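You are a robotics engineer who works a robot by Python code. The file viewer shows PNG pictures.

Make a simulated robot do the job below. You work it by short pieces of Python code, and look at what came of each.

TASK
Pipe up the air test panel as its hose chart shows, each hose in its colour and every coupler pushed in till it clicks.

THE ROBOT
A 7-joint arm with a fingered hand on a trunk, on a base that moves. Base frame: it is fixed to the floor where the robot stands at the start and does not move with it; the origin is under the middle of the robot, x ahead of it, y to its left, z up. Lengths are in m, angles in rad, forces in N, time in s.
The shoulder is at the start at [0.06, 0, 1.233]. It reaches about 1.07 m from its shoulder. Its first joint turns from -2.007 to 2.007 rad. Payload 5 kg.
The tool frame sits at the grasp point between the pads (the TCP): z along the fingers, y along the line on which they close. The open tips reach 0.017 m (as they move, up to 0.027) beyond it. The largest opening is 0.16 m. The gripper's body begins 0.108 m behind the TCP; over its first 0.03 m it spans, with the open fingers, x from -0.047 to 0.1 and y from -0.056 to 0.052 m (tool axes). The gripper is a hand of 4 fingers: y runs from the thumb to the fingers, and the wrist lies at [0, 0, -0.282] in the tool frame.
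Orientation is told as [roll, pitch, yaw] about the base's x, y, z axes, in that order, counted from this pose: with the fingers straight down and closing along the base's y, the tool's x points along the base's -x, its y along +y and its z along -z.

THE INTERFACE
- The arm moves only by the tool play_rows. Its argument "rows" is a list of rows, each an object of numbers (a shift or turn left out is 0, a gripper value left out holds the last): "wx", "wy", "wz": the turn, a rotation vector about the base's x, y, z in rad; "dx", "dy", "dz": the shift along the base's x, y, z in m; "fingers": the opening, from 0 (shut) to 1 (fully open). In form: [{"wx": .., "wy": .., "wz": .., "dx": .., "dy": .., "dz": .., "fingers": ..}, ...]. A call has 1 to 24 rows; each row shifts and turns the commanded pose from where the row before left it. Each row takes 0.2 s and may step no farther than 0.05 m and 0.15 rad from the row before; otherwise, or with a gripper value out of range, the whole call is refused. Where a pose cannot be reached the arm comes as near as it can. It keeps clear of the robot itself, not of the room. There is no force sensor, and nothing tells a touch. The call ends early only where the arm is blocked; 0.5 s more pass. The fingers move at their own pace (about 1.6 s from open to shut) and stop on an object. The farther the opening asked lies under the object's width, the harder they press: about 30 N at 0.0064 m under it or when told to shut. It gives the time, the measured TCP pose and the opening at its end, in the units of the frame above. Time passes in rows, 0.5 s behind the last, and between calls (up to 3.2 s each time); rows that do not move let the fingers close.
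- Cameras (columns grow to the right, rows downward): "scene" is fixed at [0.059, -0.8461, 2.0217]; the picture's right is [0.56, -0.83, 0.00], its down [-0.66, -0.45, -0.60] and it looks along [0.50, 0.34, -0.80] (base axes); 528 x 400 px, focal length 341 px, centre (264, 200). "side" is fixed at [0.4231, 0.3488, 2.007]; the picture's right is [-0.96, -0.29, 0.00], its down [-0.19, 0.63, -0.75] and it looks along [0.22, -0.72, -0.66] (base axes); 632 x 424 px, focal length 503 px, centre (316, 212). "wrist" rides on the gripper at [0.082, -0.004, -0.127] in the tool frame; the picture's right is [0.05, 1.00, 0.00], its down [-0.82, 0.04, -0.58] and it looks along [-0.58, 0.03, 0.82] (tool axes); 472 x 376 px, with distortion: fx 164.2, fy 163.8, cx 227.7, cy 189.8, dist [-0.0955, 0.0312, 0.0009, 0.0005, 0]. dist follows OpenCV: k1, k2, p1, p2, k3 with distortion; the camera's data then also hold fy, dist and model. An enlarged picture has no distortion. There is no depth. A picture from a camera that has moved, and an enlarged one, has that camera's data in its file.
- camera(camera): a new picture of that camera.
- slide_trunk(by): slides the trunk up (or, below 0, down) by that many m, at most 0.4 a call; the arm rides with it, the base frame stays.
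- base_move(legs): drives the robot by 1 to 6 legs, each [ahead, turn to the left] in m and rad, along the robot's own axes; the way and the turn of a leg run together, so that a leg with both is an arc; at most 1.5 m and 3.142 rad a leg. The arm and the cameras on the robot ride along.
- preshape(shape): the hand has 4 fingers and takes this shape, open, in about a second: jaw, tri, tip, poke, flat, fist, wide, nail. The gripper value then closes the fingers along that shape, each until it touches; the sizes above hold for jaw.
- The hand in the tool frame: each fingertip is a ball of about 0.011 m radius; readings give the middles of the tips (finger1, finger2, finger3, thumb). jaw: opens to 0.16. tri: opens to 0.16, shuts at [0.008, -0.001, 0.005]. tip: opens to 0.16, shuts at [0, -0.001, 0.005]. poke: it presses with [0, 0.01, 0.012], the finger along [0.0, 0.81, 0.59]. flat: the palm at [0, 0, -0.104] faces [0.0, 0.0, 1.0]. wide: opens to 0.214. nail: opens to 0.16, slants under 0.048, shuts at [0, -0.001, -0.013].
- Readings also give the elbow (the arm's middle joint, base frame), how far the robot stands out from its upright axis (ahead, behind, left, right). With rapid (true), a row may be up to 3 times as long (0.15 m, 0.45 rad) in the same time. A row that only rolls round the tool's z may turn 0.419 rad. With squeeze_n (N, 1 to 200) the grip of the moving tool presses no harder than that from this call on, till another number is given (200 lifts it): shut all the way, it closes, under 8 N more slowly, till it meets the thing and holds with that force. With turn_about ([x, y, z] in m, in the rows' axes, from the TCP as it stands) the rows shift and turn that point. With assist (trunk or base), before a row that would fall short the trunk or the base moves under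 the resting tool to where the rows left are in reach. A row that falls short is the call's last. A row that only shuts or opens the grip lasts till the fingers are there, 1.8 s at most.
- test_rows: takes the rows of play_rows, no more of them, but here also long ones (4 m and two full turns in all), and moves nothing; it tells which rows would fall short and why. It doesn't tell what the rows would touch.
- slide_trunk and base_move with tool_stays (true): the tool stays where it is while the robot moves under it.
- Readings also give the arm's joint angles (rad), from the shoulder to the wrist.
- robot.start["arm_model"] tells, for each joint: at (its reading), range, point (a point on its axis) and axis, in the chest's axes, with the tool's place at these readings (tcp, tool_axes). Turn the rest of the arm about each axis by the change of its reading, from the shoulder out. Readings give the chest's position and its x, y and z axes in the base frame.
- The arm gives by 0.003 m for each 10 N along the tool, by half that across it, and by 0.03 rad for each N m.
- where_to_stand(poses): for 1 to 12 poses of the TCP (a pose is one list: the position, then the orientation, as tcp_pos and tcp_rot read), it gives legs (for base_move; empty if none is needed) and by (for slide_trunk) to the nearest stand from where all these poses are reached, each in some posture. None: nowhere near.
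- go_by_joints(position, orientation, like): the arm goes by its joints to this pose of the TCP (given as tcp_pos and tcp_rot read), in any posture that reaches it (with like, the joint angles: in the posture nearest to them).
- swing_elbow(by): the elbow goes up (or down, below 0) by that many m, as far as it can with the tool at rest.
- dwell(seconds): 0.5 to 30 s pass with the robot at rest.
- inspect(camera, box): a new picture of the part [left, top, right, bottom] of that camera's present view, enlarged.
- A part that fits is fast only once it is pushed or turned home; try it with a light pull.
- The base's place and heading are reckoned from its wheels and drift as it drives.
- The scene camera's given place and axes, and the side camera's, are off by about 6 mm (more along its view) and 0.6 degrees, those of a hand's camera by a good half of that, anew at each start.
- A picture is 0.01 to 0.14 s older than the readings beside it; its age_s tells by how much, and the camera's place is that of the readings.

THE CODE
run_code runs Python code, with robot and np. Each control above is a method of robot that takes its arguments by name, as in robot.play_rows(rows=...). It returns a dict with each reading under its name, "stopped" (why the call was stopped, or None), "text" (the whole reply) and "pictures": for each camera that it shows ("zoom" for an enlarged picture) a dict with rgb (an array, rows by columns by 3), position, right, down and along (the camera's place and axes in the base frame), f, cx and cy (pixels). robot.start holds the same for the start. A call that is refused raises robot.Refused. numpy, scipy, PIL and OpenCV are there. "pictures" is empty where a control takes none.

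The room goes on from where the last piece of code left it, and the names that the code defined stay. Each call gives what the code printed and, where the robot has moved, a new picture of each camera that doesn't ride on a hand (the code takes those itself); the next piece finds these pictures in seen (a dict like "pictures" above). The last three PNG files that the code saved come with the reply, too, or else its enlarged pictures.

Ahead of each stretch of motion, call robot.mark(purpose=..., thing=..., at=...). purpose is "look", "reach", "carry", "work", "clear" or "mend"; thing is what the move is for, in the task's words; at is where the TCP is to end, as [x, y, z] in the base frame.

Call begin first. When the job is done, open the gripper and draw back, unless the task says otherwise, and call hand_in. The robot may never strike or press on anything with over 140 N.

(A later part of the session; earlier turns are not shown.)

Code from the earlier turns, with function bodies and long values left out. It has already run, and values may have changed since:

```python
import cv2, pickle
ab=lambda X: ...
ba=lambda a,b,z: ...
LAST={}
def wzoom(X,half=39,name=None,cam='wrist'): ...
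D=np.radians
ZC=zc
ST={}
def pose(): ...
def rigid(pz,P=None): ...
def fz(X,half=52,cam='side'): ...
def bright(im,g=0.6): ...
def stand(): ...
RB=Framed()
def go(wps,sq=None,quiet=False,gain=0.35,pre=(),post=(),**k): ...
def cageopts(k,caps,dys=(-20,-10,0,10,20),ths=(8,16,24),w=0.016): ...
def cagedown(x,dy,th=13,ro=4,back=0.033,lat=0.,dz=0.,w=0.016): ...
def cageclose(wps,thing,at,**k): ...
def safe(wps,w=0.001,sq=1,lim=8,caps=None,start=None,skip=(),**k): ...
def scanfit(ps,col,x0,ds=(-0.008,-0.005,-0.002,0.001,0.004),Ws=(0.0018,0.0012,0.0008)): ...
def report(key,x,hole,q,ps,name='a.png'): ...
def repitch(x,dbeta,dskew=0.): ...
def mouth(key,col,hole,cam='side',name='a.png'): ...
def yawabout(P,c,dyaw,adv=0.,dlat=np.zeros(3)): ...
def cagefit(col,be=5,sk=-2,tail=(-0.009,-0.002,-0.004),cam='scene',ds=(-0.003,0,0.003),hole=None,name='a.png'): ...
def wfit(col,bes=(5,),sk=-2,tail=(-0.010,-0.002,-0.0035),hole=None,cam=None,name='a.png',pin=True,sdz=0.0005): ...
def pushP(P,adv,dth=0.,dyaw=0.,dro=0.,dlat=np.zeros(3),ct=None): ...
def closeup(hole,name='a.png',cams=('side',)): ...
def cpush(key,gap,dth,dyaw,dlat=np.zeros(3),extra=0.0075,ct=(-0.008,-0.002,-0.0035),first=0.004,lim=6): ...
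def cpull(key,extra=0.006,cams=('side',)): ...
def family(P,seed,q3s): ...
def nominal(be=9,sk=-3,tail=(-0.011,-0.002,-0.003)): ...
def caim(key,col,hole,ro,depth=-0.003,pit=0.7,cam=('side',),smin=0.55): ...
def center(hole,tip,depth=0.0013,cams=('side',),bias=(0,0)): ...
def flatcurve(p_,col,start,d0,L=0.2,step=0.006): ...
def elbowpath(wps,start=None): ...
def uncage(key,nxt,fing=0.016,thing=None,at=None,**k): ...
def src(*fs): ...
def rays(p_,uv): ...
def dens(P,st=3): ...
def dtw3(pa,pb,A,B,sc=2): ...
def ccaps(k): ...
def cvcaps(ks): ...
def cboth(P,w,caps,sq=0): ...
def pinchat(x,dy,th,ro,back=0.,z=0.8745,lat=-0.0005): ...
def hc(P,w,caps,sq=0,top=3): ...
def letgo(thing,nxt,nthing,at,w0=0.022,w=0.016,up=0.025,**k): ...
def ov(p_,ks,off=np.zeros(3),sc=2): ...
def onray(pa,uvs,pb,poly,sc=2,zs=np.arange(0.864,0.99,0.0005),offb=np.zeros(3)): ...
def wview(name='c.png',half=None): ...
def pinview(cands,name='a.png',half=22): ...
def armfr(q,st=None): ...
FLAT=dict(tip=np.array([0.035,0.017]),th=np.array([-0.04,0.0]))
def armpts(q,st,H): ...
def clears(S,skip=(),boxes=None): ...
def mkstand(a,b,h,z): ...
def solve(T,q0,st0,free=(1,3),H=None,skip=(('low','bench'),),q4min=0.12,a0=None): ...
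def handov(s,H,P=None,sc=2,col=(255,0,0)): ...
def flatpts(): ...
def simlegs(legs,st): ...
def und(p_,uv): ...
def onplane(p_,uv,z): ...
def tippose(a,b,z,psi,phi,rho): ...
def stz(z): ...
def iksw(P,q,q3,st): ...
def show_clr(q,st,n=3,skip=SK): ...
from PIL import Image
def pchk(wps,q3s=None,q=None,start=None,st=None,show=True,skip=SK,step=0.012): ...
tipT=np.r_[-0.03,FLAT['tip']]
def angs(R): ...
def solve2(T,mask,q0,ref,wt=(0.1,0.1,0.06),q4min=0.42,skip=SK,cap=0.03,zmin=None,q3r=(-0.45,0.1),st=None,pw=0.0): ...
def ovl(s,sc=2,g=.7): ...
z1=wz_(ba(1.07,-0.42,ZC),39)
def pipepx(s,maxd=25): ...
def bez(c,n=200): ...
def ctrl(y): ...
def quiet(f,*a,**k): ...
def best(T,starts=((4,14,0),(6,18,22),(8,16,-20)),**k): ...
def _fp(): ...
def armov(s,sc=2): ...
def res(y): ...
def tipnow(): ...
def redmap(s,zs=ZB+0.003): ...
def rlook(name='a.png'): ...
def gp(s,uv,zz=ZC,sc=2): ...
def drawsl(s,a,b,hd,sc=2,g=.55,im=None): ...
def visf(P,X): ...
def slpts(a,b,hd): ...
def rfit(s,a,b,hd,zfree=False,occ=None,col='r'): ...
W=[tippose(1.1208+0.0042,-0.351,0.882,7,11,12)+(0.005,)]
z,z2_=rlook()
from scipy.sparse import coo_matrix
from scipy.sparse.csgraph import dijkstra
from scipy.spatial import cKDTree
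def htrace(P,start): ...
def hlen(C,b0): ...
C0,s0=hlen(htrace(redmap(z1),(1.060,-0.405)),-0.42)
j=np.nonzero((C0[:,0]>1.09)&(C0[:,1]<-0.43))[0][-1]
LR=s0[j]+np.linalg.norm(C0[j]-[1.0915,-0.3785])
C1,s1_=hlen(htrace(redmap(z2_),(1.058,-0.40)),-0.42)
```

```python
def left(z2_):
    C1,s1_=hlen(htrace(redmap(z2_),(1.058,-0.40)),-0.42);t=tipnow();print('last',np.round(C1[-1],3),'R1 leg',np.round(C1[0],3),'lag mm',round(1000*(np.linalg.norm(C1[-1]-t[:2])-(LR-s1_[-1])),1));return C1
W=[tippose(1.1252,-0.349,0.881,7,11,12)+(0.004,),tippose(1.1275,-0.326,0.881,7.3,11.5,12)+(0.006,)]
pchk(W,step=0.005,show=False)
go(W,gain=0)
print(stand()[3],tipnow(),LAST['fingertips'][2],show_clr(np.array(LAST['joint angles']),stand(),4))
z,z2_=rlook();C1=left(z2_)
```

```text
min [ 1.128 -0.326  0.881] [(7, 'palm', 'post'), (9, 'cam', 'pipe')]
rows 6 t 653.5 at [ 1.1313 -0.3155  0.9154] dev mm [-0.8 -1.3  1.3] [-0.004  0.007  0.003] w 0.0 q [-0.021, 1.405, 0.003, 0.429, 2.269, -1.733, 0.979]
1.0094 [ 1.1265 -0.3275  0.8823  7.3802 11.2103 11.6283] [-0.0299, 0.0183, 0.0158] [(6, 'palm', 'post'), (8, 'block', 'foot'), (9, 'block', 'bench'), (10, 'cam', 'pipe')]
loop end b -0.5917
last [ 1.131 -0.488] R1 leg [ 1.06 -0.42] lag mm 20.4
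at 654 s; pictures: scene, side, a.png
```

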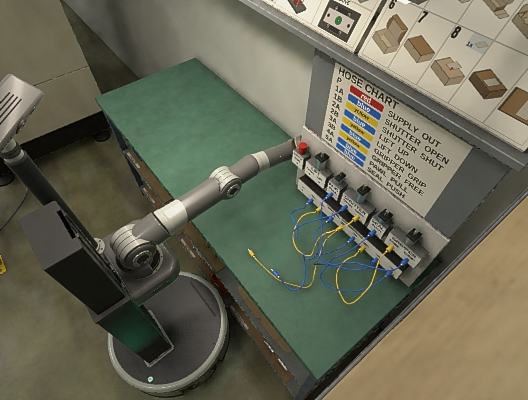

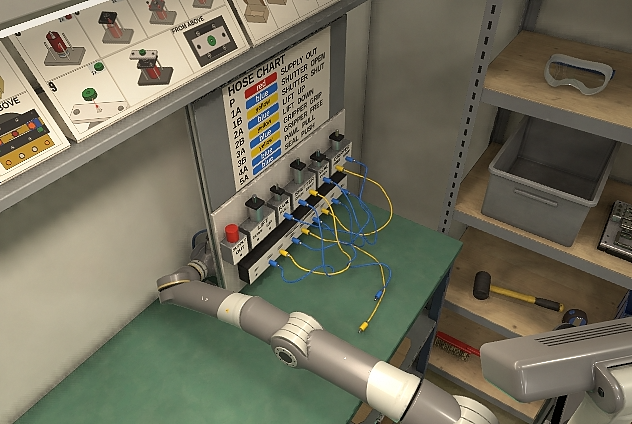

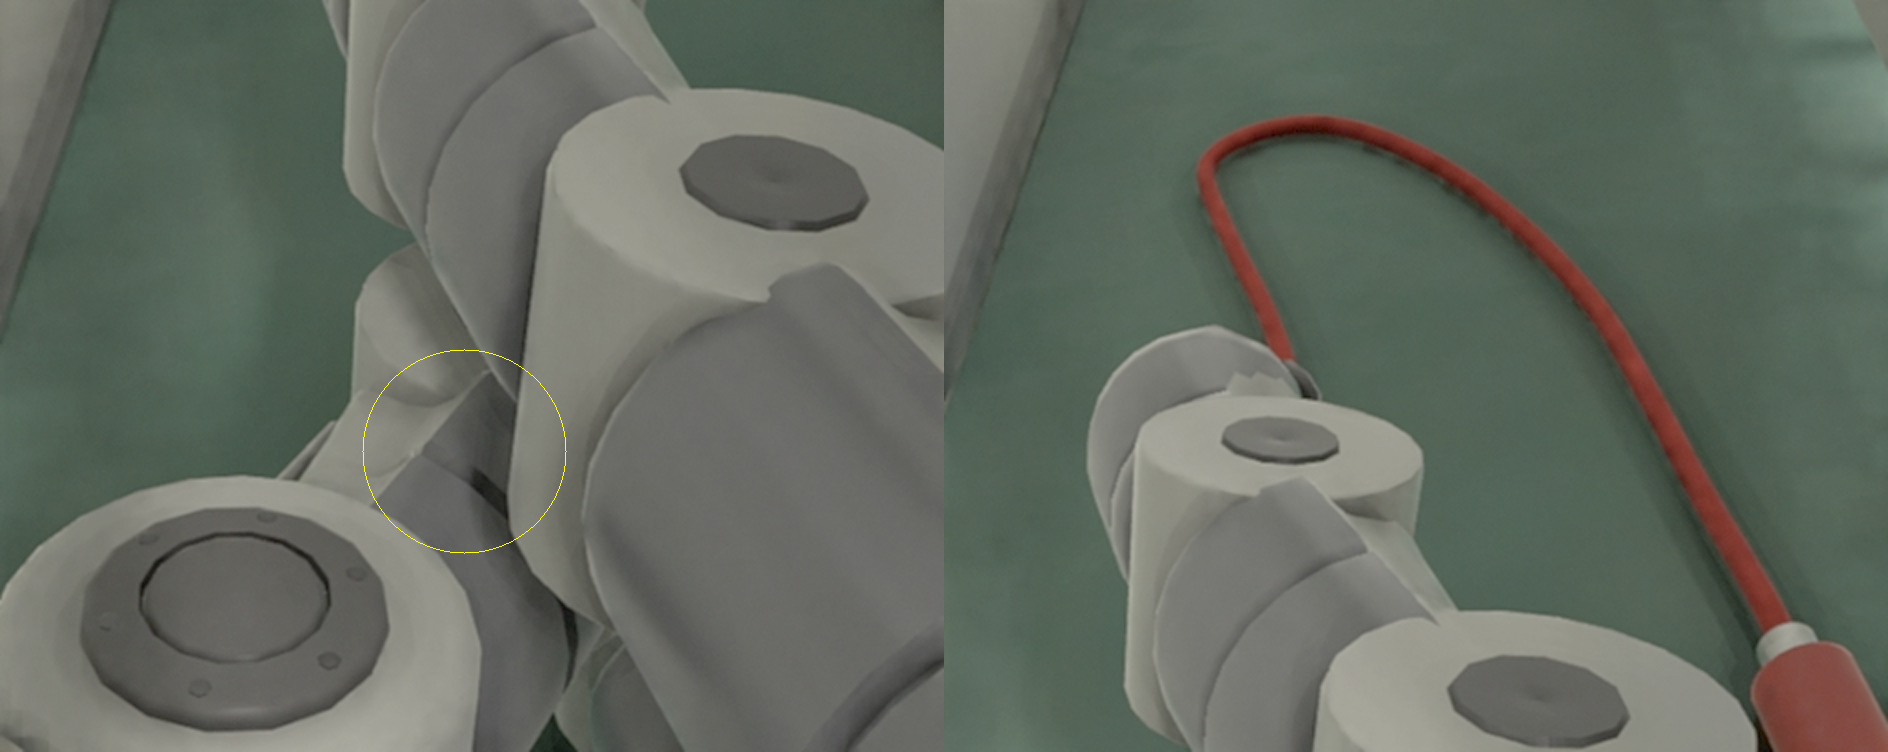

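```python
RB.mark(purpose='mend',thing='red hose: find the coupler again',at=[float(v) for v in tippose(1.10,-0.35,0.879,1,21,14)[0]])
W=[tippose(1.127,-0.332,0.890,7.3,9,12)+(0.006,),tippose(1.122,-0.352,0.891,6,11,13)+(0.009,),tippose(1.103,-0.355,0.890,2,16,14)+(0.009,),tippose(1.101,-0.351,0.878,1,21,14)+(0.006,)]
pchk(W,step=0.005,show=False)
go(W,wmax=0.05,gain=0.2)
def updtip():
    global tipT
    f=LAST['fingertips'][2];FLAT['tip']=np.array(f[1:]);tipT=np.r_[-0.03,FLAT['tip']];return f
print(updtip(),stand()[3],tipnow(),show_clr(np.array(LAST['joint angles']),stand(),4))
zz=rigid(wzoom(ba(1.122,-0.378,ZC),40),ST['meas']);Image.fromarray(drawsl(zz,1.127,-0.336,0)).save('a.png')
```

```text
min [ 1.127 -0.332  0.89 ] [(7, 'palm', 'post'), (7, 'cam', 'pipe')]
rows 10 t 656.1 at [ 1.1049 -0.3468  0.9137] dev mm [-0.3  0.6 -0.3] [ 0.002 -0.001 -0.001] w 0.0 q [0.049, 1.388, 0.098, 0.351, 2.407, -1.817, 0.969]
[-0.0298, 0.0121, 0.017] 1.0094 [ 1.1003 -0.3507  0.8774  0.96   21.1318 14.042 ] [(12, 'palm', 'post'), (13, 'palm', 'pipe'), (15, 'lowk', 'bench'), (15, 'fore', 'plate')]
at 656 s; pictures: scene, side, a.png
```

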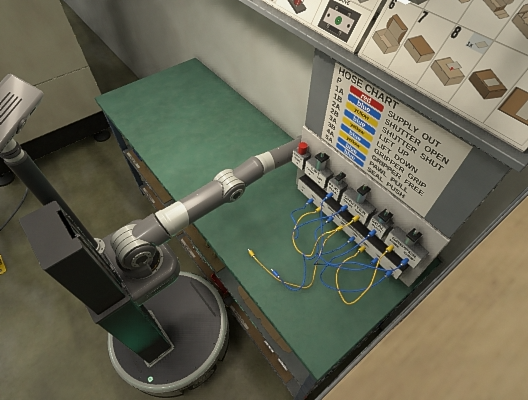

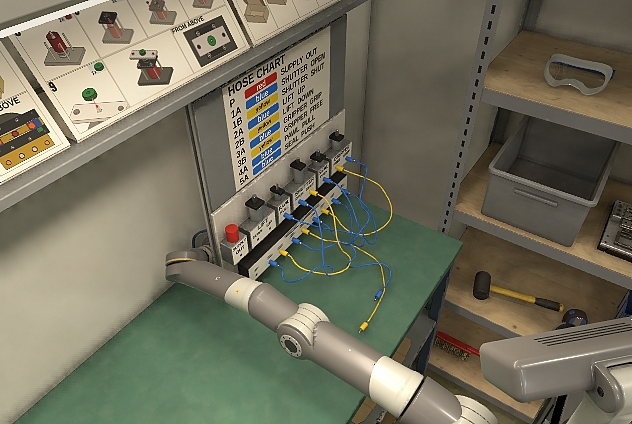

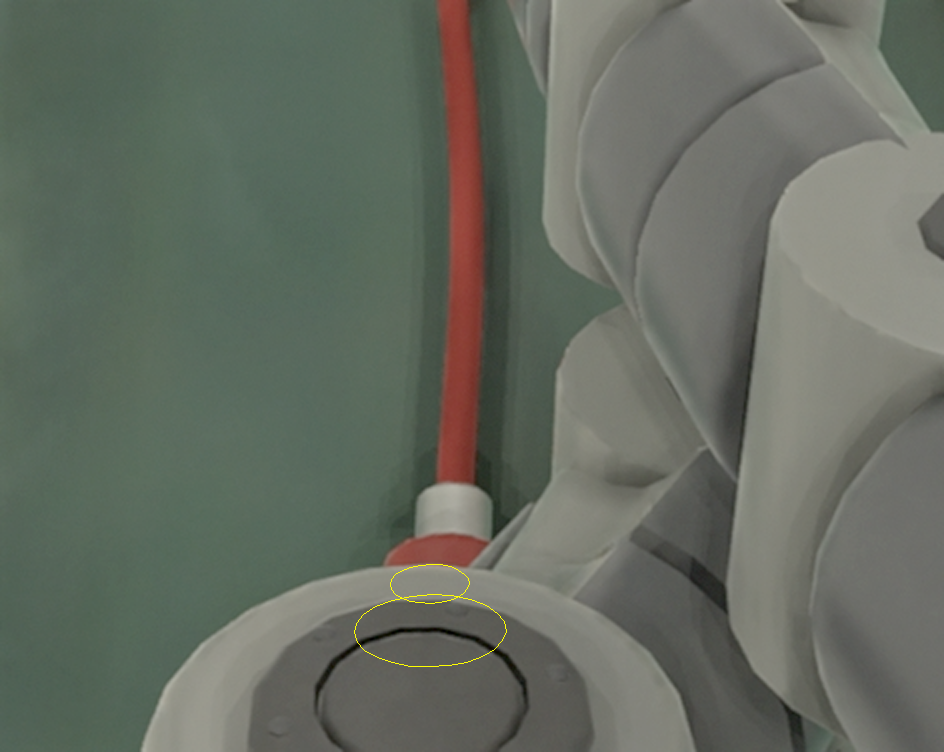

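```python
print('rear',gp(zz,[(451,570)]),'ferrule end',gp(zz,[(455,503)]))
for zz_ in(ZC-0.001,ZC-0.004): print(gp(zz,[(457,470),(461,400),(466,300),(466,200),(460,100),(453,5)],zz_))
q=np.array(LAST['joint angles'])
for T,ang in (((1.123,-0.378,0.875),(7,14,10)),((1.123,-0.378,0.875),(6,14,-10)),((1.125,-0.35,0.875),(7,20,10)),((1.128,-0.33,0.875),(7,18,10)),((1.13,-0.31,0.875),(8,17,10)),((1.135,-0.29,0.875),(9,17,8)),((1.14,-0.27,0.875),(11,22,8)),((1.143,-0.25,0.875),(13,28,12))):
    q,t=solve2(T,(1,1,1),q,np.array(ang,float),wt=(0.2,0.3,0.2),q4min=0.33,q3r=(-0.05,0.08),cap=0.022)
```

```text
rear [[ 1.1247 -0.3543]] ferrule end [[ 1.1242 -0.3622]]
[[ 1.1242 -0.367 ]
 [ 1.1236 -0.3759]
 [ 1.1227 -0.3896]
 [ 1.1225 -0.4043]
 [ 1.1229 -0.4204]
 [ 1.1235 -0.437 ]]
[[ 1.1248 -0.369 ]
 [ 1.1242 -0.3781]
 [ 1.1234 -0.392 ]
 [ 1.1231 -0.407 ]
 [ 1.1236 -0.4234]
 [ 1.1242 -0.4403]]
clr 6.2 tip [ 1.123 -0.378  0.875] ang [ 6.1 12.8 11.5] q [ 0.04  1.45 -0.05  0.33  2.32 -1.67  0.88] [(6, 'fore', 'plate'), (6, 'block', 'bench'), (9, 'lowk', 'bench'), (12, 'fore', 'post')]
clr 3.7 tip [ 1.123 -0.378  0.875] ang [ 8.2 15.1 -8.1] q [ 0.04  1.44 -0.05  0.33  2.33 -1.61  0.49] [(4, 'fore', 'plate'), (4, 'block', 'bench'), (9, 'fore', 'post'), (11, 'lowk', 'bench')]
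clr 11.5 tip [ 1.125 -0.35   0.875] ang [10.3 18.3 11.3] q [ 0.05  1.26  0.08  0.64  2.22 -1.58  0.94] [(12, 'palm', 'pipe'), (12, 'flange', 'post'), (12, 'lowk', 'bench'), (14, 'palm', 'post')]
clr 9.6 tip [ 1.128 -0.33   0.875] ang [ 9.6 18.1 11.9] q [ 0.02  1.3   0.07  0.57  2.26 -1.63  0.94] [(10, 'cam', 'pipe'), (10, 'palm', 'post'), (10, 'palm', 'pipe'), (11, 'lowk', 'bench')]
clr 9.1 tip [ 1.13  -0.31   0.875] ang [ 7.6 13.8 12.8] q [-0.03  1.45  0.04  0.33  2.29 -1.76  0.95] [(9, 'palm', 'post'), (9, 'palm', 'bolt'), (9, 'cam', 'pipe'), (9, 'block', 'bench')]
clr 10.4 tip [ 1.135 -0.29   0.875] ang [ 9.4 15.2  9.5] q [-0.05  1.43  0.07  0.35  2.28 -1.74  0.89] [(10, 'block', 'foot'), (10, 'lowk', 'bench'), (10, 'cam', 'pipe'), (11, 'block', 'bench')]
clr 12.4 tip [ 1.14  -0.27   0.875] ang [11.  19.3  7.9] q [-0.06  1.41  0.08  0.34  2.34 -1.72  0.81] [(12, 'cam', 'pipe'), (12, 'lowk', 'bench'), (16, 'thumb', 'pipe'), (18, 'palm', 'post')]
clr 14.4 tip [ 1.143 -0.25   0.875] ang [12.1 24.6 10.9] q [-0.07  1.38  0.08  0.34  2.43 -1.71  0.81] [(14, 'lowk', 'bench'), (14, 'cam', 'pipe'), (18, 'thumb', 'wall'), (19, 'palm', 'wall')]
at 656 s; pictures: none, as the robot has not moved
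```

```python
def cT(a,b,ps,ph,ro,s=0.012,zt=0.8844): return (a+s*np.sin(D(ps+6)),b-s*np.cos(D(ph)),zt-s*np.sin(D(ph)),ps,ph,ro)
q=np.array(LAST['joint angles']);PS=[]
for b_,ang in ((-0.360,(8,16,12)),(-0.345,(9,19,14)),(-0.33,(9,20,14)),(-0.315,(9,17,14)),(-0.30,(9,15,14))):
    T=cT(1.1253+(b_+0.3543)*0.07,b_,*ang)
    q,t=solve2(T[:3],(1,1,1),q,np.array(ang,float),wt=(0.3,0.5,0.15),q4min=0.33,q3r=(0.0,0.1),cap=0.022);PS.append(t)
```

```text
clr 10.7 tip [ 1.128 -0.372  0.881] ang [ 7.1 13.  10.9] q [ 0.04  1.44  0.    0.33  2.27 -1.67  0.86] [(11, 'fore', 'plate'), (12, 'block', 'bench'), (13, 'palm', 'pipe'), (15, 'lowk', 'bench')]
clr 13.0 tip [ 1.129 -0.356  0.88 ] ang [ 9.1 17.5 22. ] q [ 0.04  1.28  0.    0.6   2.29 -1.58  1.1 ] [(13, 'palm', 'pipe'), (13, 'flange', 'post'), (14, 'fore', 'plate'), (16, 'lowk', 'bench')]
clr 10.2 tip [ 1.13  -0.341  0.88 ] ang [11.1 17.8 20.1] q [ 0.02  1.23  0.02  0.69  2.25 -1.55  1.09] [(10, 'flange', 'post'), (10, 'palm', 'post'), (10, 'palm', 'pipe'), (16, 'lowk', 'bench')]
clr 7.5 tip [ 1.131 -0.326  0.881] ang [ 8.5 17.1 16.6] q [ 0.01  1.34  0.06  0.48  2.29 -1.68  1.01] [(8, 'palm', 'pipe'), (8, 'palm', 'post'), (8, 'cam', 'pipe'), (15, 'thumb', 'pipe')]
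clr 8.2 tip [ 1.132 -0.312  0.881] ang [ 7.6 13.6 16.3] q [-0.02  1.44  0.06  0.33  2.28 -1.76  1.01] [(8, 'palm', 'post'), (8, 'cam', 'pipe'), (9, 'palm', 'pipe'), (11, 'thumb', 'pipe')]
at 656 s; pictures: none, as the robot has not moved
```

```python
RB.mark(purpose='work',thing='red hose: draw the coupler out by its rear edge',at=[float(v) for v in tippose(1.13,-0.338,0.880,9,18,17)[0]])
W=[tippose(1.104,-0.356,0.889,2,17,14)+(0.008,),tippose(1.124,-0.370,0.891,6.5,13,13)+(0.009,),tippose(1.1282,-0.373,0.886,7.5,13.5,13)+(0.005,),tippose(1.1282,-0.372,0.8805,7.5,15,14)+(0.004,)]
pchk(W,step=0.005,show=False)
go(W,wmax=0.05,gain=0.2);print(updtip(),tipnow())
W=[tippose(1.1292,-0.356,0.8800,8.5,18,17)+(0.006,),tippose(1.1305,-0.337,0.8800,9,18,17)+(0.006,)]
pchk(W,step=0.005,show=False)
go(W,wmax=0.05,gain=0)
print(stand()[3],tipnow(),LAST['fingertips'][2],show_clr(np.array(LAST['joint angles']),stand(),4))
z,z2_=rlook();C1=left(z2_)
```

```text
min [ 1.128 -0.372  0.88 ] [(6, 'fore', 'plate'), (12, 'fore', 'post')]
rows 9 t 658.3 at [ 1.1315 -0.3632  0.916 ] dev mm [-0.5  0.7  0.8] [-0.004 -0.003  0.002] w 0.0 q [0.051, 1.365, 0.028, 0.464, 2.25, -1.639, 0.956]
[-0.0299, 0.0103, 0.0169] [ 1.1296 -0.3712  0.8818  7.6568 14.8165 14.1975]
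min [ 1.13  -0.342  0.88 ] [(6, 'palm', 'pipe'), (14, 'palm', 'post')]
rows 7 t 660.1 at [ 1.1306 -0.3306  0.9154] dev mm [ 0.9 -2.3  1.9] [-0.001  0.    -0.001] w 0.0 q [0.026, 1.297, 0.054, 0.56, 2.278, -1.635, 1.025]
1.0094 [ 1.1314 -0.3393  0.8819  8.9554 17.9189 17.0031] [-0.0302, 0.0134, 0.0178] [(6, 'palm', 'pipe'), (11, 'palm', 'post'), (16, 'lowk', 'bench'), (17, 'cam', 'pipe')]
loop end b -0.5661
last [ 1.152 -0.48 ] R1 leg [ 1.059 -0.42 ] lag mm -14.0
at 660 s; pictures: scene, side, a.png
```

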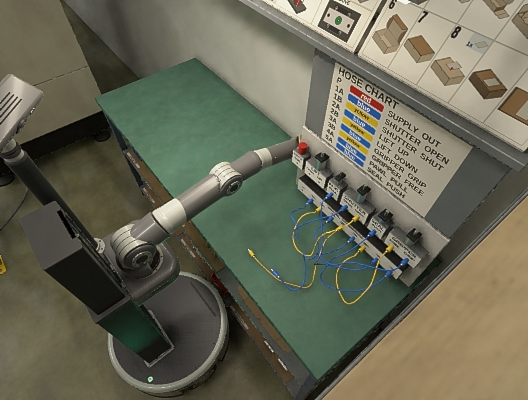

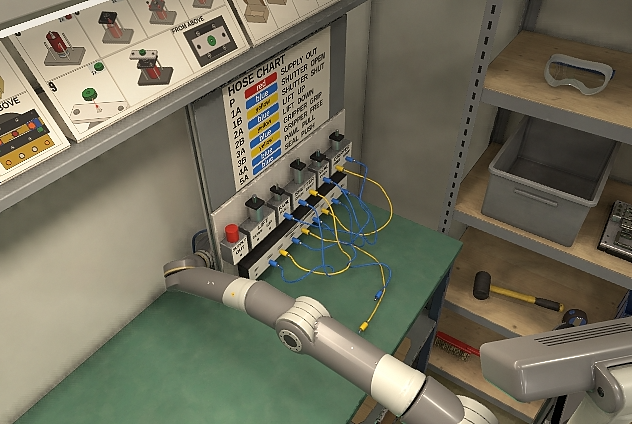

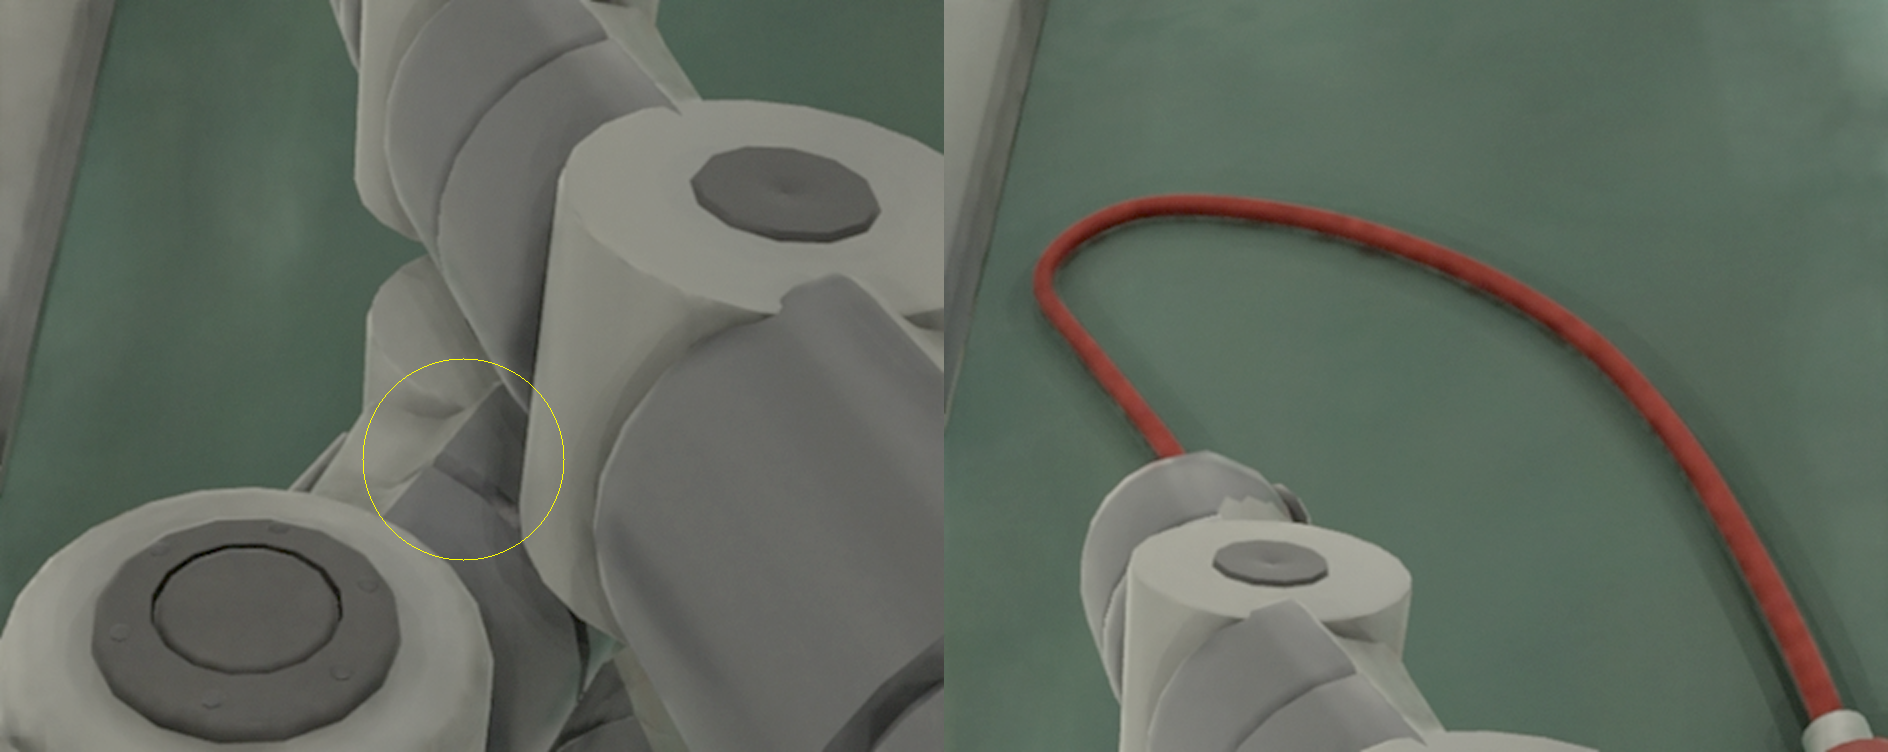

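```python
q=np.array(LAST['joint angles']);PS=[]
for T,ang in (((1.131,-0.325,0.8805),(8.5,16.5,17)),((1.131,-0.312,0.8805),(8,15.5,17)),((1.1315,-0.30,0.8805),(8,15,15)),((1.132,-0.285,0.8805),(9,17,12)),((1.133,-0.27,0.8805),(10,20,12)),((1.134,-0.25,0.8805),(12,24,14))):
    q,t=solve2(T,(1,1,1),q,np.array(ang,float),wt=(0.3,0.6,0.2),q4min=0.36,q3r=(0.04,0.12),cap=0.022);PS.append(t)
```

```text
clr 7.6 tip [ 1.131 -0.325  0.881] ang [ 7.  16.4 16.9] q [ 0.01  1.41  0.1   0.36  2.28 -1.74  1.  ] [(8, 'palm', 'pipe'), (8, 'palm', 'post'), (8, 'cam', 'pipe'), (15, 'thumb', 'pipe')]
clr 6.9 tip [ 1.131 -0.312  0.881] ang [ 7.3 15.1 15.8] q [-0.01  1.42  0.09  0.36  2.27 -1.76  1.01] [(7, 'cam', 'pipe'), (7, 'palm', 'post'), (9, 'palm', 'pipe'), (12, 'thumb', 'pipe')]
clr 8.5 tip [ 1.132 -0.3    0.881] ang [ 7.9 14.1 12.7] q [-0.03  1.42  0.09  0.36  2.27 -1.78  0.97] [(8, 'palm', 'post'), (8, 'cam', 'pipe'), (14, 'block', 'foot'), (14, 'palm', 'pipe')]
clr 11.3 tip [ 1.132 -0.285  0.881] ang [ 8.7 15.5  8.4] q [-0.04  1.41  0.12  0.36  2.26 -1.78  0.88] [(11, 'palm', 'post'), (11, 'cam', 'pipe'), (13, 'block', 'foot'), (15, 'block', 'bolt')]
clr 15.2 tip [ 1.133 -0.27   0.881] ang [ 9.5 18.5  5.8] q [-0.05  1.4   0.11  0.36  2.32 -1.77  0.81] [(15, 'palm', 'post'), (15, 'cam', 'pipe'), (17, 'lowk', 'bench'), (20, 'block', 'foot')]
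clr 19.4 tip [ 1.134 -0.25   0.881] ang [10.4 23.6  5.4] q [-0.06  1.37  0.12  0.36  2.4  -1.76  0.76] [(19, 'palm', 'post'), (19, 'cam', 'pipe'), (19, 'lowk', 'bench'), (23, 'thumb', 'wall')]
at 660 s; pictures: none, as the robot has not moved
```

```python
W=[tippose(1.131,-0.325,0.8805,7.6,16.4,17)+(0.007,),tippose(1.1315,-0.312,0.8805,7.6,15.1,16)+(0.007,),tippose(1.132,-0.30,0.8805,8,15,13.5)+(0.007,),tippose(1.1325,-0.285,0.8805,8.7,16.5,10)+(0.007,)]
pchk(W,step=0.005,show=False)
go(W,wmax=0.05,gain=0)
print(stand()[3],tipnow(),LAST['fingertips'][2],show_clr(np.array(LAST['joint angles']),stand(),4))
z,z2_=rlook();w=wview('c.png');C1=left(z2_)
```

```text
min [ 1.131 -0.319  0.88 ] [(6, 'palm', 'post'), (8, 'palm', 'pipe')]
rows 10 t 662.5 at [ 1.1363 -0.277   0.9153] dev mm [-0.1 -0.7  1.3] [-0.007 -0.     0.003] w 0.0 q [-0.045, 1.367, 0.077, 0.447, 2.295, -1.752, 0.935]
1.0094 [ 1.1325 -0.2859  0.8818  8.9044 16.1195 10.078 ] [-0.0299, 0.0106, 0.0167] [(8, 'palm', 'post'), (11, 'cam', 'pipe'), (15, 'block', 'foot'), (15, 'block', 'bolt')]
loop end b -0.5125
last [ 1.166 -0.427] R1 leg [ 1.068 -0.42 ] lag mm -47.3
at 663 s; pictures: scene, side, a.png, c.png
```

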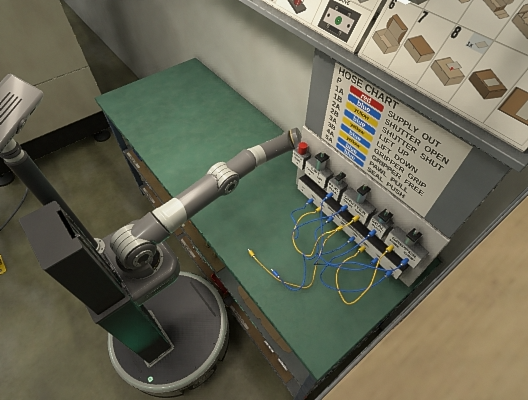

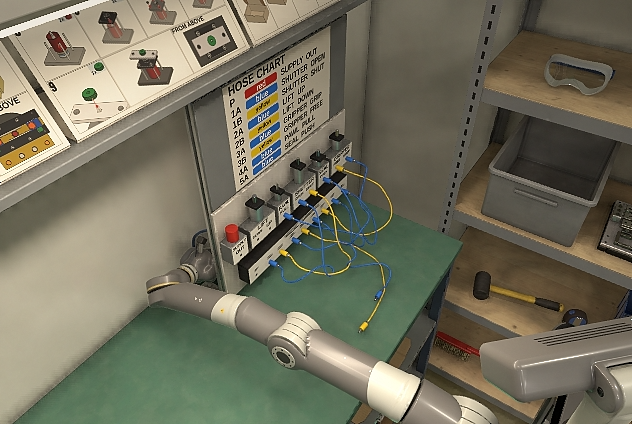

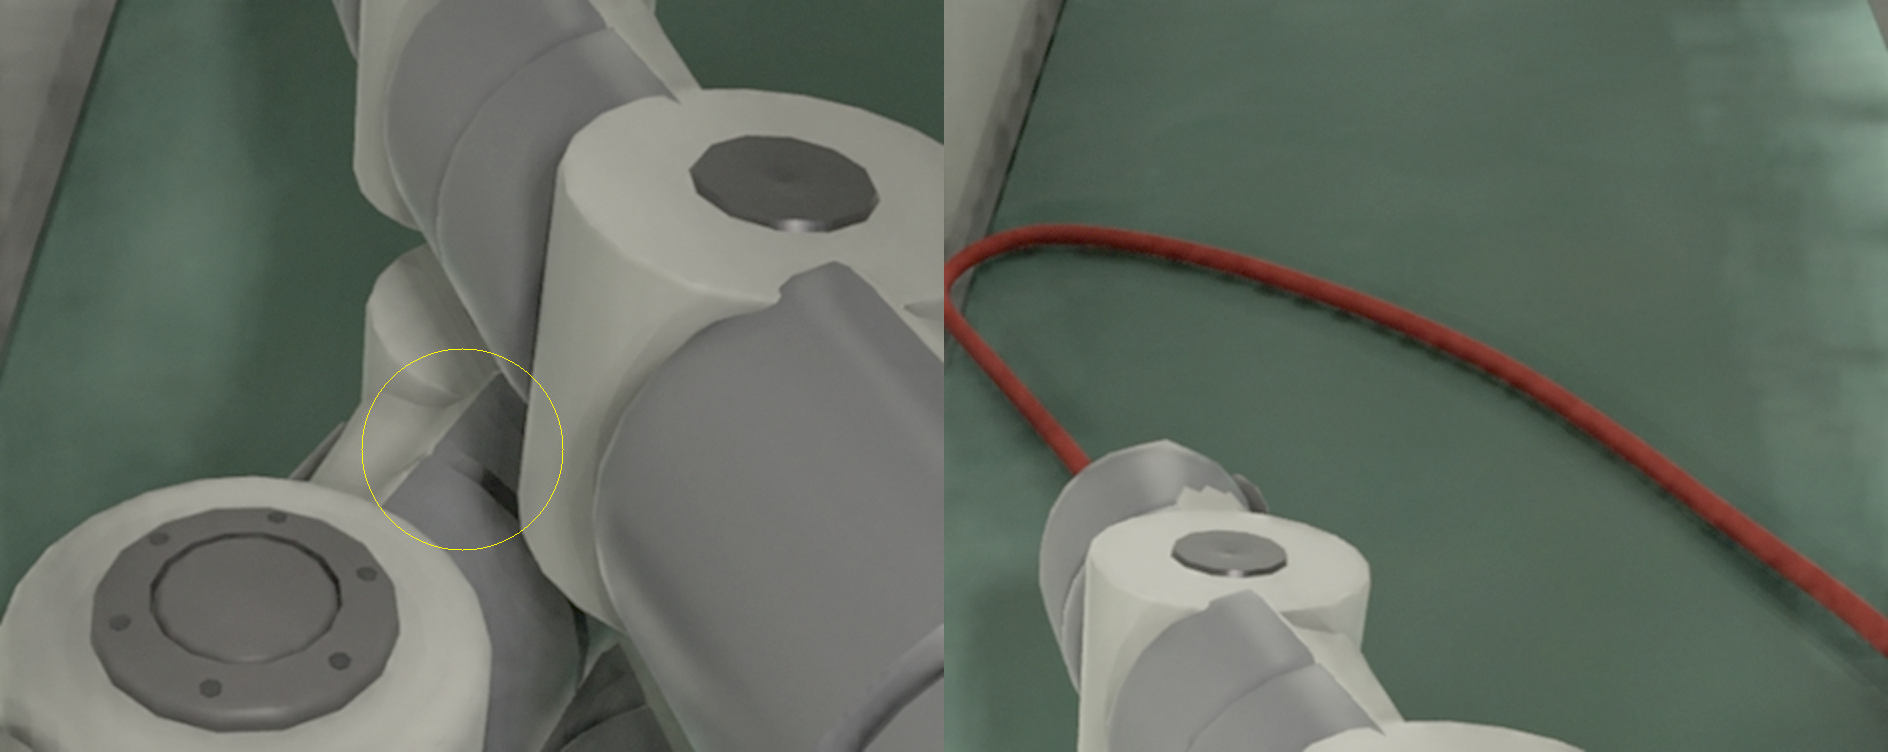

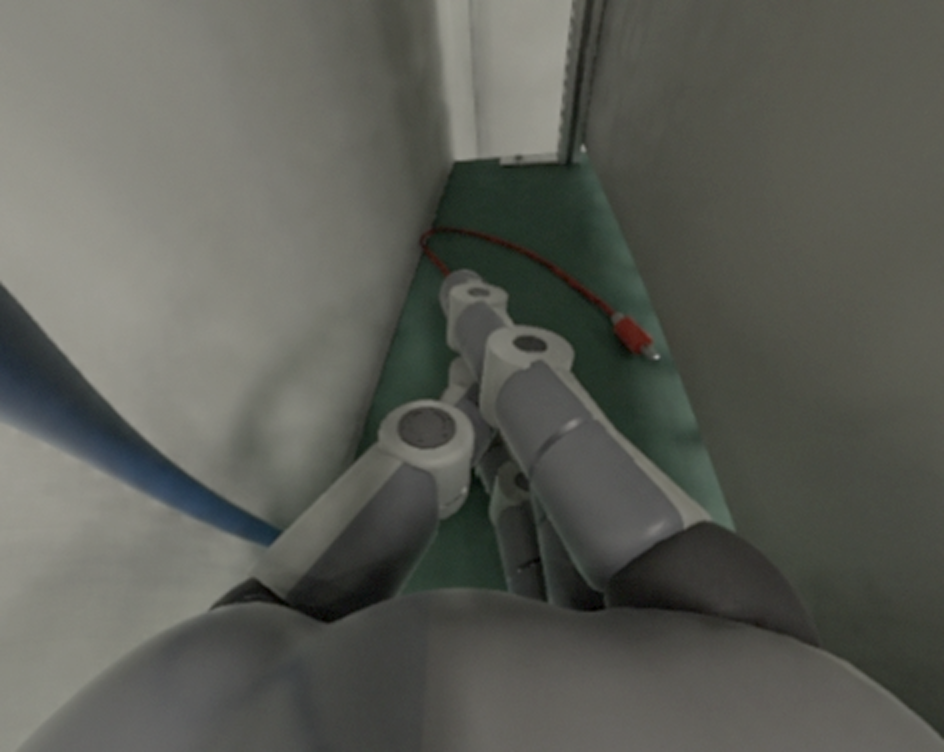

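```python
W=[tippose(1.1325,-0.27,0.8802,9.5,19,8)+(0.007,),tippose(1.1325,-0.25,0.8800,10.5,23,7)+(0.007,),tippose(1.1325,-0.236,0.8798,11.5,25,7)+(0.007,)]
pchk(W,step=0.005,show=False)
go(W,wmax=0.05,gain=0)
print(stand()[3],tipnow(),LAST['fingertips'][2],show_clr(np.array(LAST['joint angles']),stand(),4))
w=wview('c.png');z,z2_=rlook()
a=fz(ba(1.12,-0.19,0.89),45,'side');Image.fromarray(cv2.resize(bright(a['rgb'],.7),None,fx=2,fy=2,interpolation=cv2.INTER_CUBIC)).save('b.png')
```

```text
min [ 1.133 -0.28   0.88 ] [(10, 'cam', 'pipe'), (11, 'palm', 'post')]
rows 8 t 664.4 at [ 1.1385 -0.2325  0.9151] dev mm [0.6 0.1 1.3] [-0.005  0.001 -0.001] w 0.0 q [-0.059, 1.297, 0.166, 0.489, 2.361, -1.745, 0.836]
1.0094 [ 1.1332 -0.2361  0.8811 11.4409 24.7089  6.9712] [-0.0298, 0.0123, 0.0179] [(15, 'palm', 'post'), (19, 'lowk', 'bolt'), (20, 'lowk', 'bench'), (25, 'mid', 'post')]
loop end b -0.4995
at 664 s; pictures: scene, side, c.png, a.png, b.png
```

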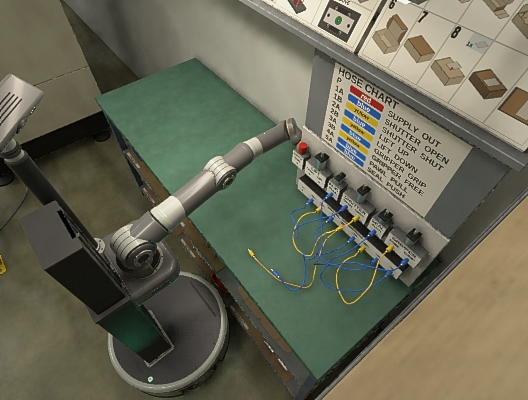

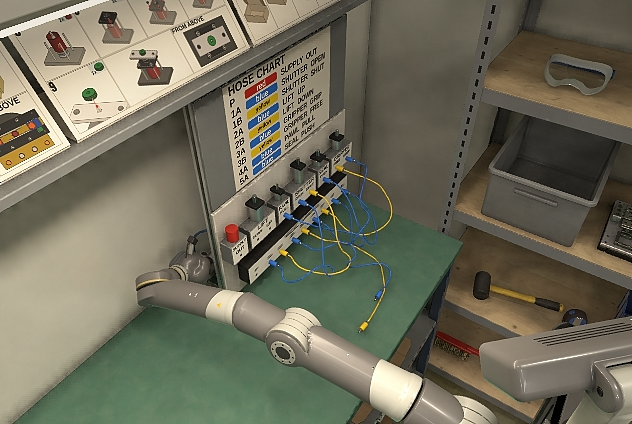

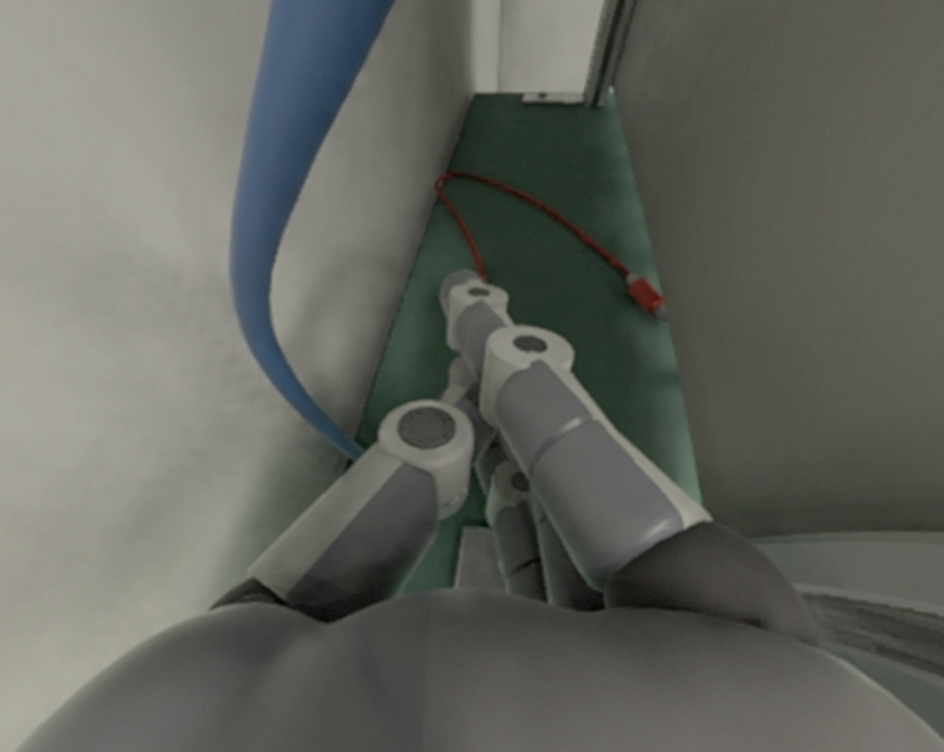

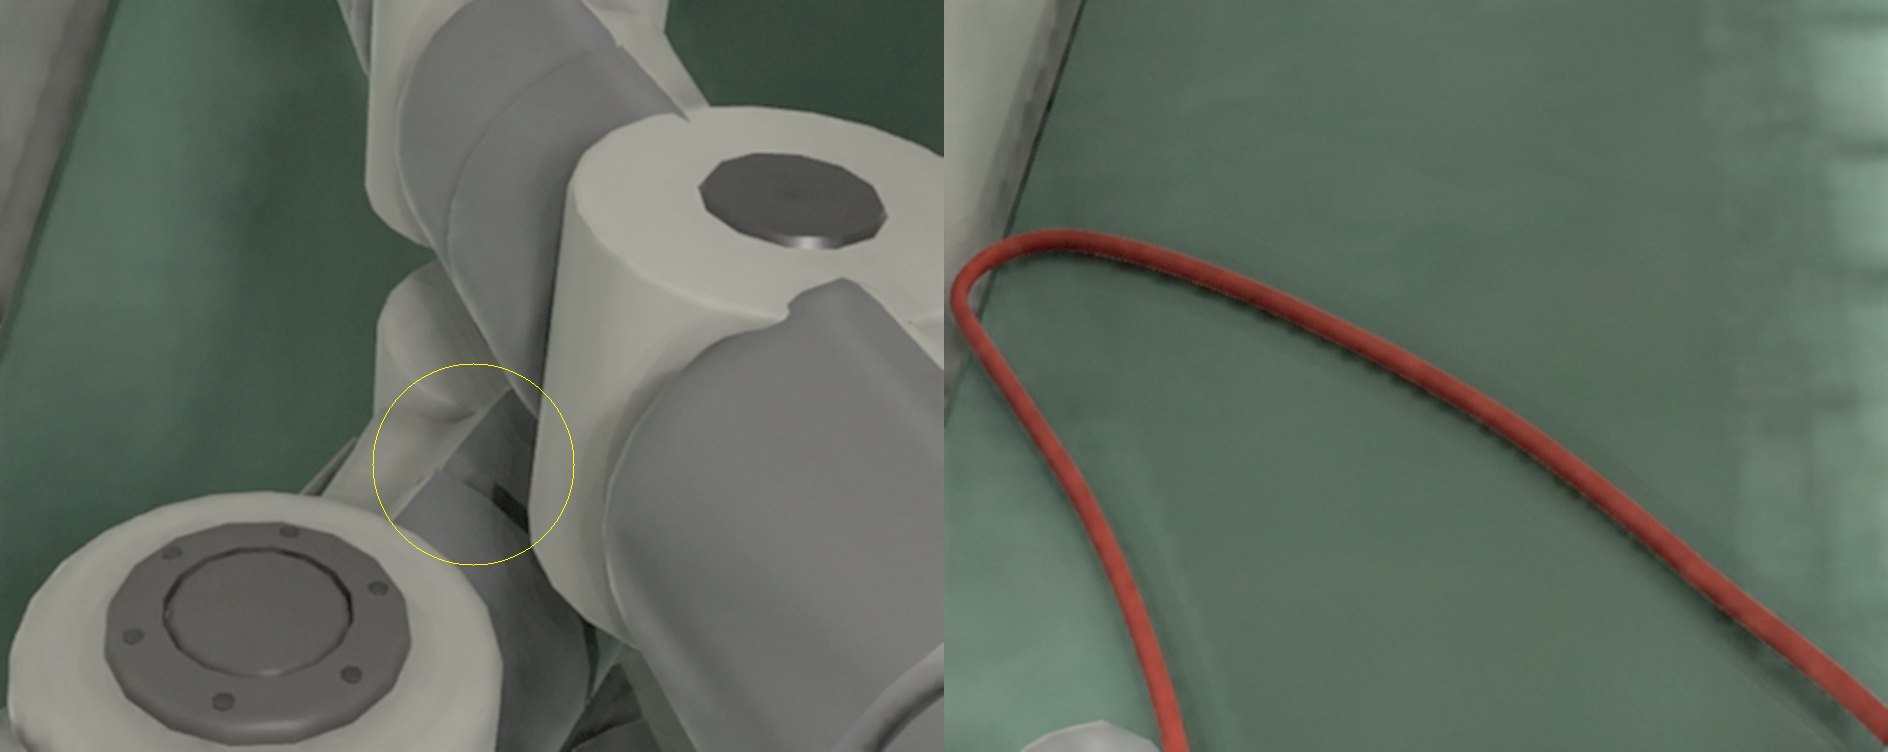

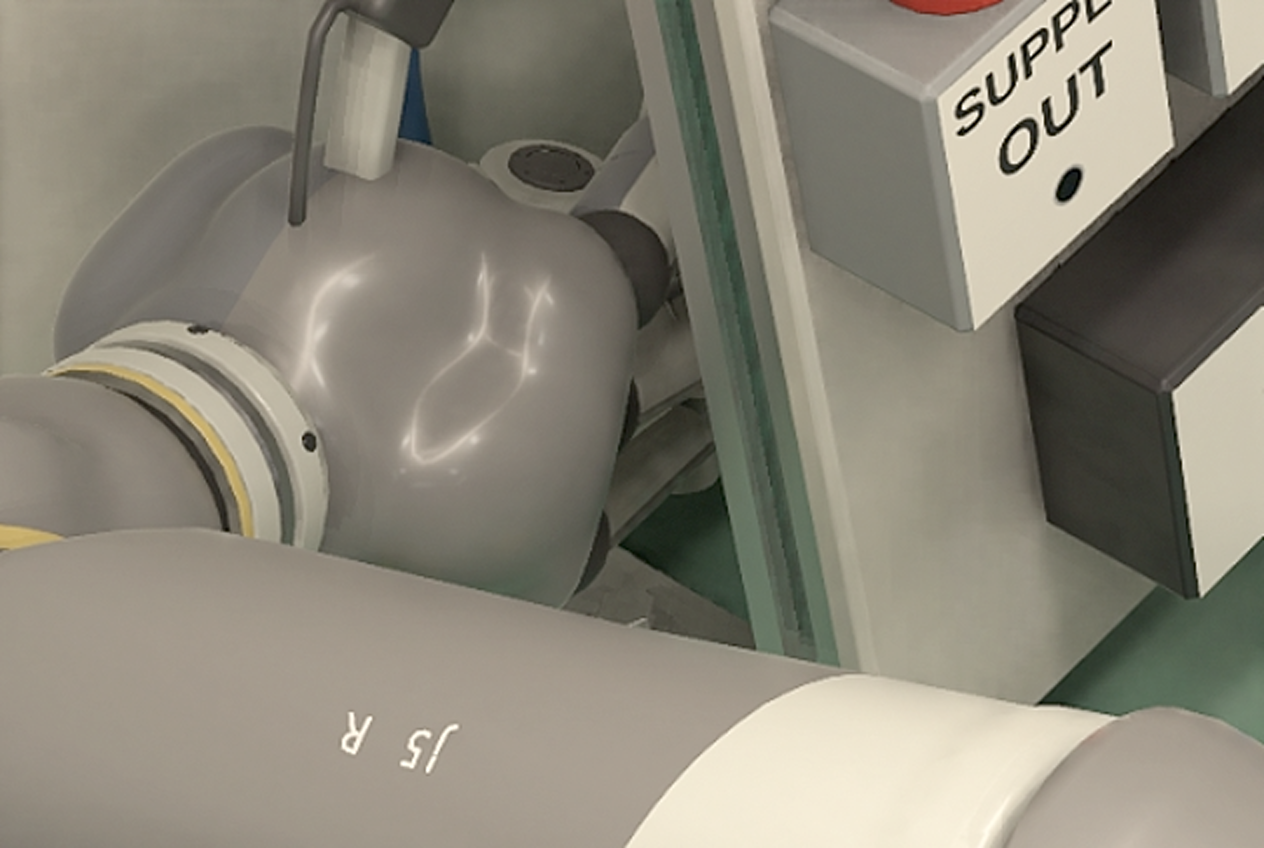

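```python
P=redmap(z2_);C=htrace(P,(1.15,-0.35));print(np.round(C[:12],3))
X=np.r_[slpts(1.118,-0.25,-10),slpts(1.122,-0.262,-10)]
q=np.array(LAST['joint angles'])
cands=[]
for a_ in(1.12,1.135,1.15,1.165):
  for b_ in(-0.24,-0.22,-0.20,-0.18,-0.15,-0.12):
    for z_ in(0.88,0.895,0.92):
      for ps,ph,ro in((12,25,7),(20,25,7),(20,35,10),(20,25,-20),(20,25,30),(25,40,-15),(12,15,10),(25,15,10)):
        P_=tippose(a_,b_,z_,ps,ph,ro);v=visf(P_,X)
        if v>0.6:
            q_,e=iksw(P_,q,0.15,stand());c=show_clr(q_,stand(),1,skip=(('low','bench'),('lowk','bench')))[0]
            if e<1e-4 and c[0]>8 and q_[3]>0.35: cands.append((np.linalg.norm(P_[0]-pose()[0]),round(v,2),a_,b_,z_,ps,ph,ro,c))
for c in sorted(cands)[:14]: print(round(c[0],3),c[1:])
```

```text
[[ 1.142 -0.353]
 [ 1.145 -0.363]
 [ 1.148 -0.371]
 [ 1.151 -0.378]
 [ 1.154 -0.386]
 [ 1.157 -0.393]
 [ 1.161 -0.4  ]
 [ 1.164 -0.407]
 [ 1.168 -0.415]
 [ 1.172 -0.422]
 [ 1.176 -0.429]
 [ 1.18  -0.435]]
0.033 (np.float64(0.79), 1.15, -0.2, 0.88, 20, 25, 30, (11, 'low', 'bolt'))
0.038 (np.float64(0.91), 1.165, -0.2, 0.88, 20, 25, 30, (12, 'low', 'pipe'))
0.041 (np.float64(0.75), 1.165, -0.2, 0.895, 20, 25, 30, (13, 'low', 'pipe'))
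0.053 (np.float64(0.8), 1.135, -0.18, 0.895, 20, 35, 10, (16, 'low', 'bolt'))
0.053 (np.float64(1.0), 1.15, -0.18, 0.88, 20, 25, 30, (11, 'mid', 'bolt'))
0.053 (np.float64(0.98), 1.15, -0.18, 0.88, 20, 35, 10, (14, 'low', 'foot'))
0.055 (np.float64(0.98), 1.15, -0.18, 0.895, 20, 25, 30, (23, 'low', 'foot'))
0.055 (np.float64(0.84), 1.15, -0.18, 0.895, 20, 35, 10, (19, 'up', 'pipe'))
0.056 (np.float64(0.62), 1.135, -0.18, 0.895, 20, 25, 30, (13, 'mid', 'post'))
0.056 (np.float64(1.0), 1.165, -0.18, 0.88, 20, 25, 30, (12, 'mid', 'bolt'))
0.057 (np.float64(0.66), 1.12, -0.18, 0.895, 25, 40, -15, (9, 'low', 'bolt'))
0.058 (np.float64(1.0), 1.165, -0.18, 0.895, 20, 25, 30, (19, 'palm', 'wall'))
0.059 (np.float64(0.81), 1.15, -0.18, 0.88, 20, 25, 7, (13, 'low', 'foot'))
0.066 (np.float64(0.62), 1.15, -0.18, 0.92, 20, 25, 30, (28, 'mid', 'post'))
at 664 s; pictures: none, as the robot has not moved
```

```python
RB.mark(purpose='look',thing='red hose coupler',at=[float(v) for v in tippose(1.15,-0.188,0.891,19,27,24)[0]])
W=[tippose(1.136,-0.233,0.890,12.5,25,9)+(0.007,),tippose(1.15,-0.188,0.891,19,27,24)+(0.013,)]
print(visf(W[-1][:2],X));pchk(W,step=0.006,show=False,skip=())
go(W,wmax=0.08,gain=0.3)
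print(updtip(),stand()[3],tipnow(),show_clr(np.array(LAST['joint angles']),stand(),4))
w=wview('c.png');zz=rigid(wzoom(ba(1.12,-0.27,ZC),45),ST['meas']);Image.fromarray(drawsl(zz,1.118,-0.25,-10)).save('a.png')
```

```text
0.85
min [ 1.134 -0.234  0.885] [(11, 'low', 'bench'), (15, 'palm', 'post')]
rows 7 t 666.3 at [ 1.1472 -0.1884  0.9265] dev mm [ 0.2 -0.6 -1.1] [0.001 0.004 0.001] w 0.0 q [-0.105, 1.164, 0.11, 0.707, 2.361, -1.583, 1.096]
[-0.0298, 0.0123, 0.0179] 1.0142 [ 1.1484 -0.1897  0.8887 18.9528 27.0644 23.713 ] [(25, 'lowk', 'bolt'), (26, 'lowk', 'foot'), (28, 'mid', 'bolt'), (28, 'mid', 'bench')]
at 666 s; pictures: scene, side, c.png, a.png
```

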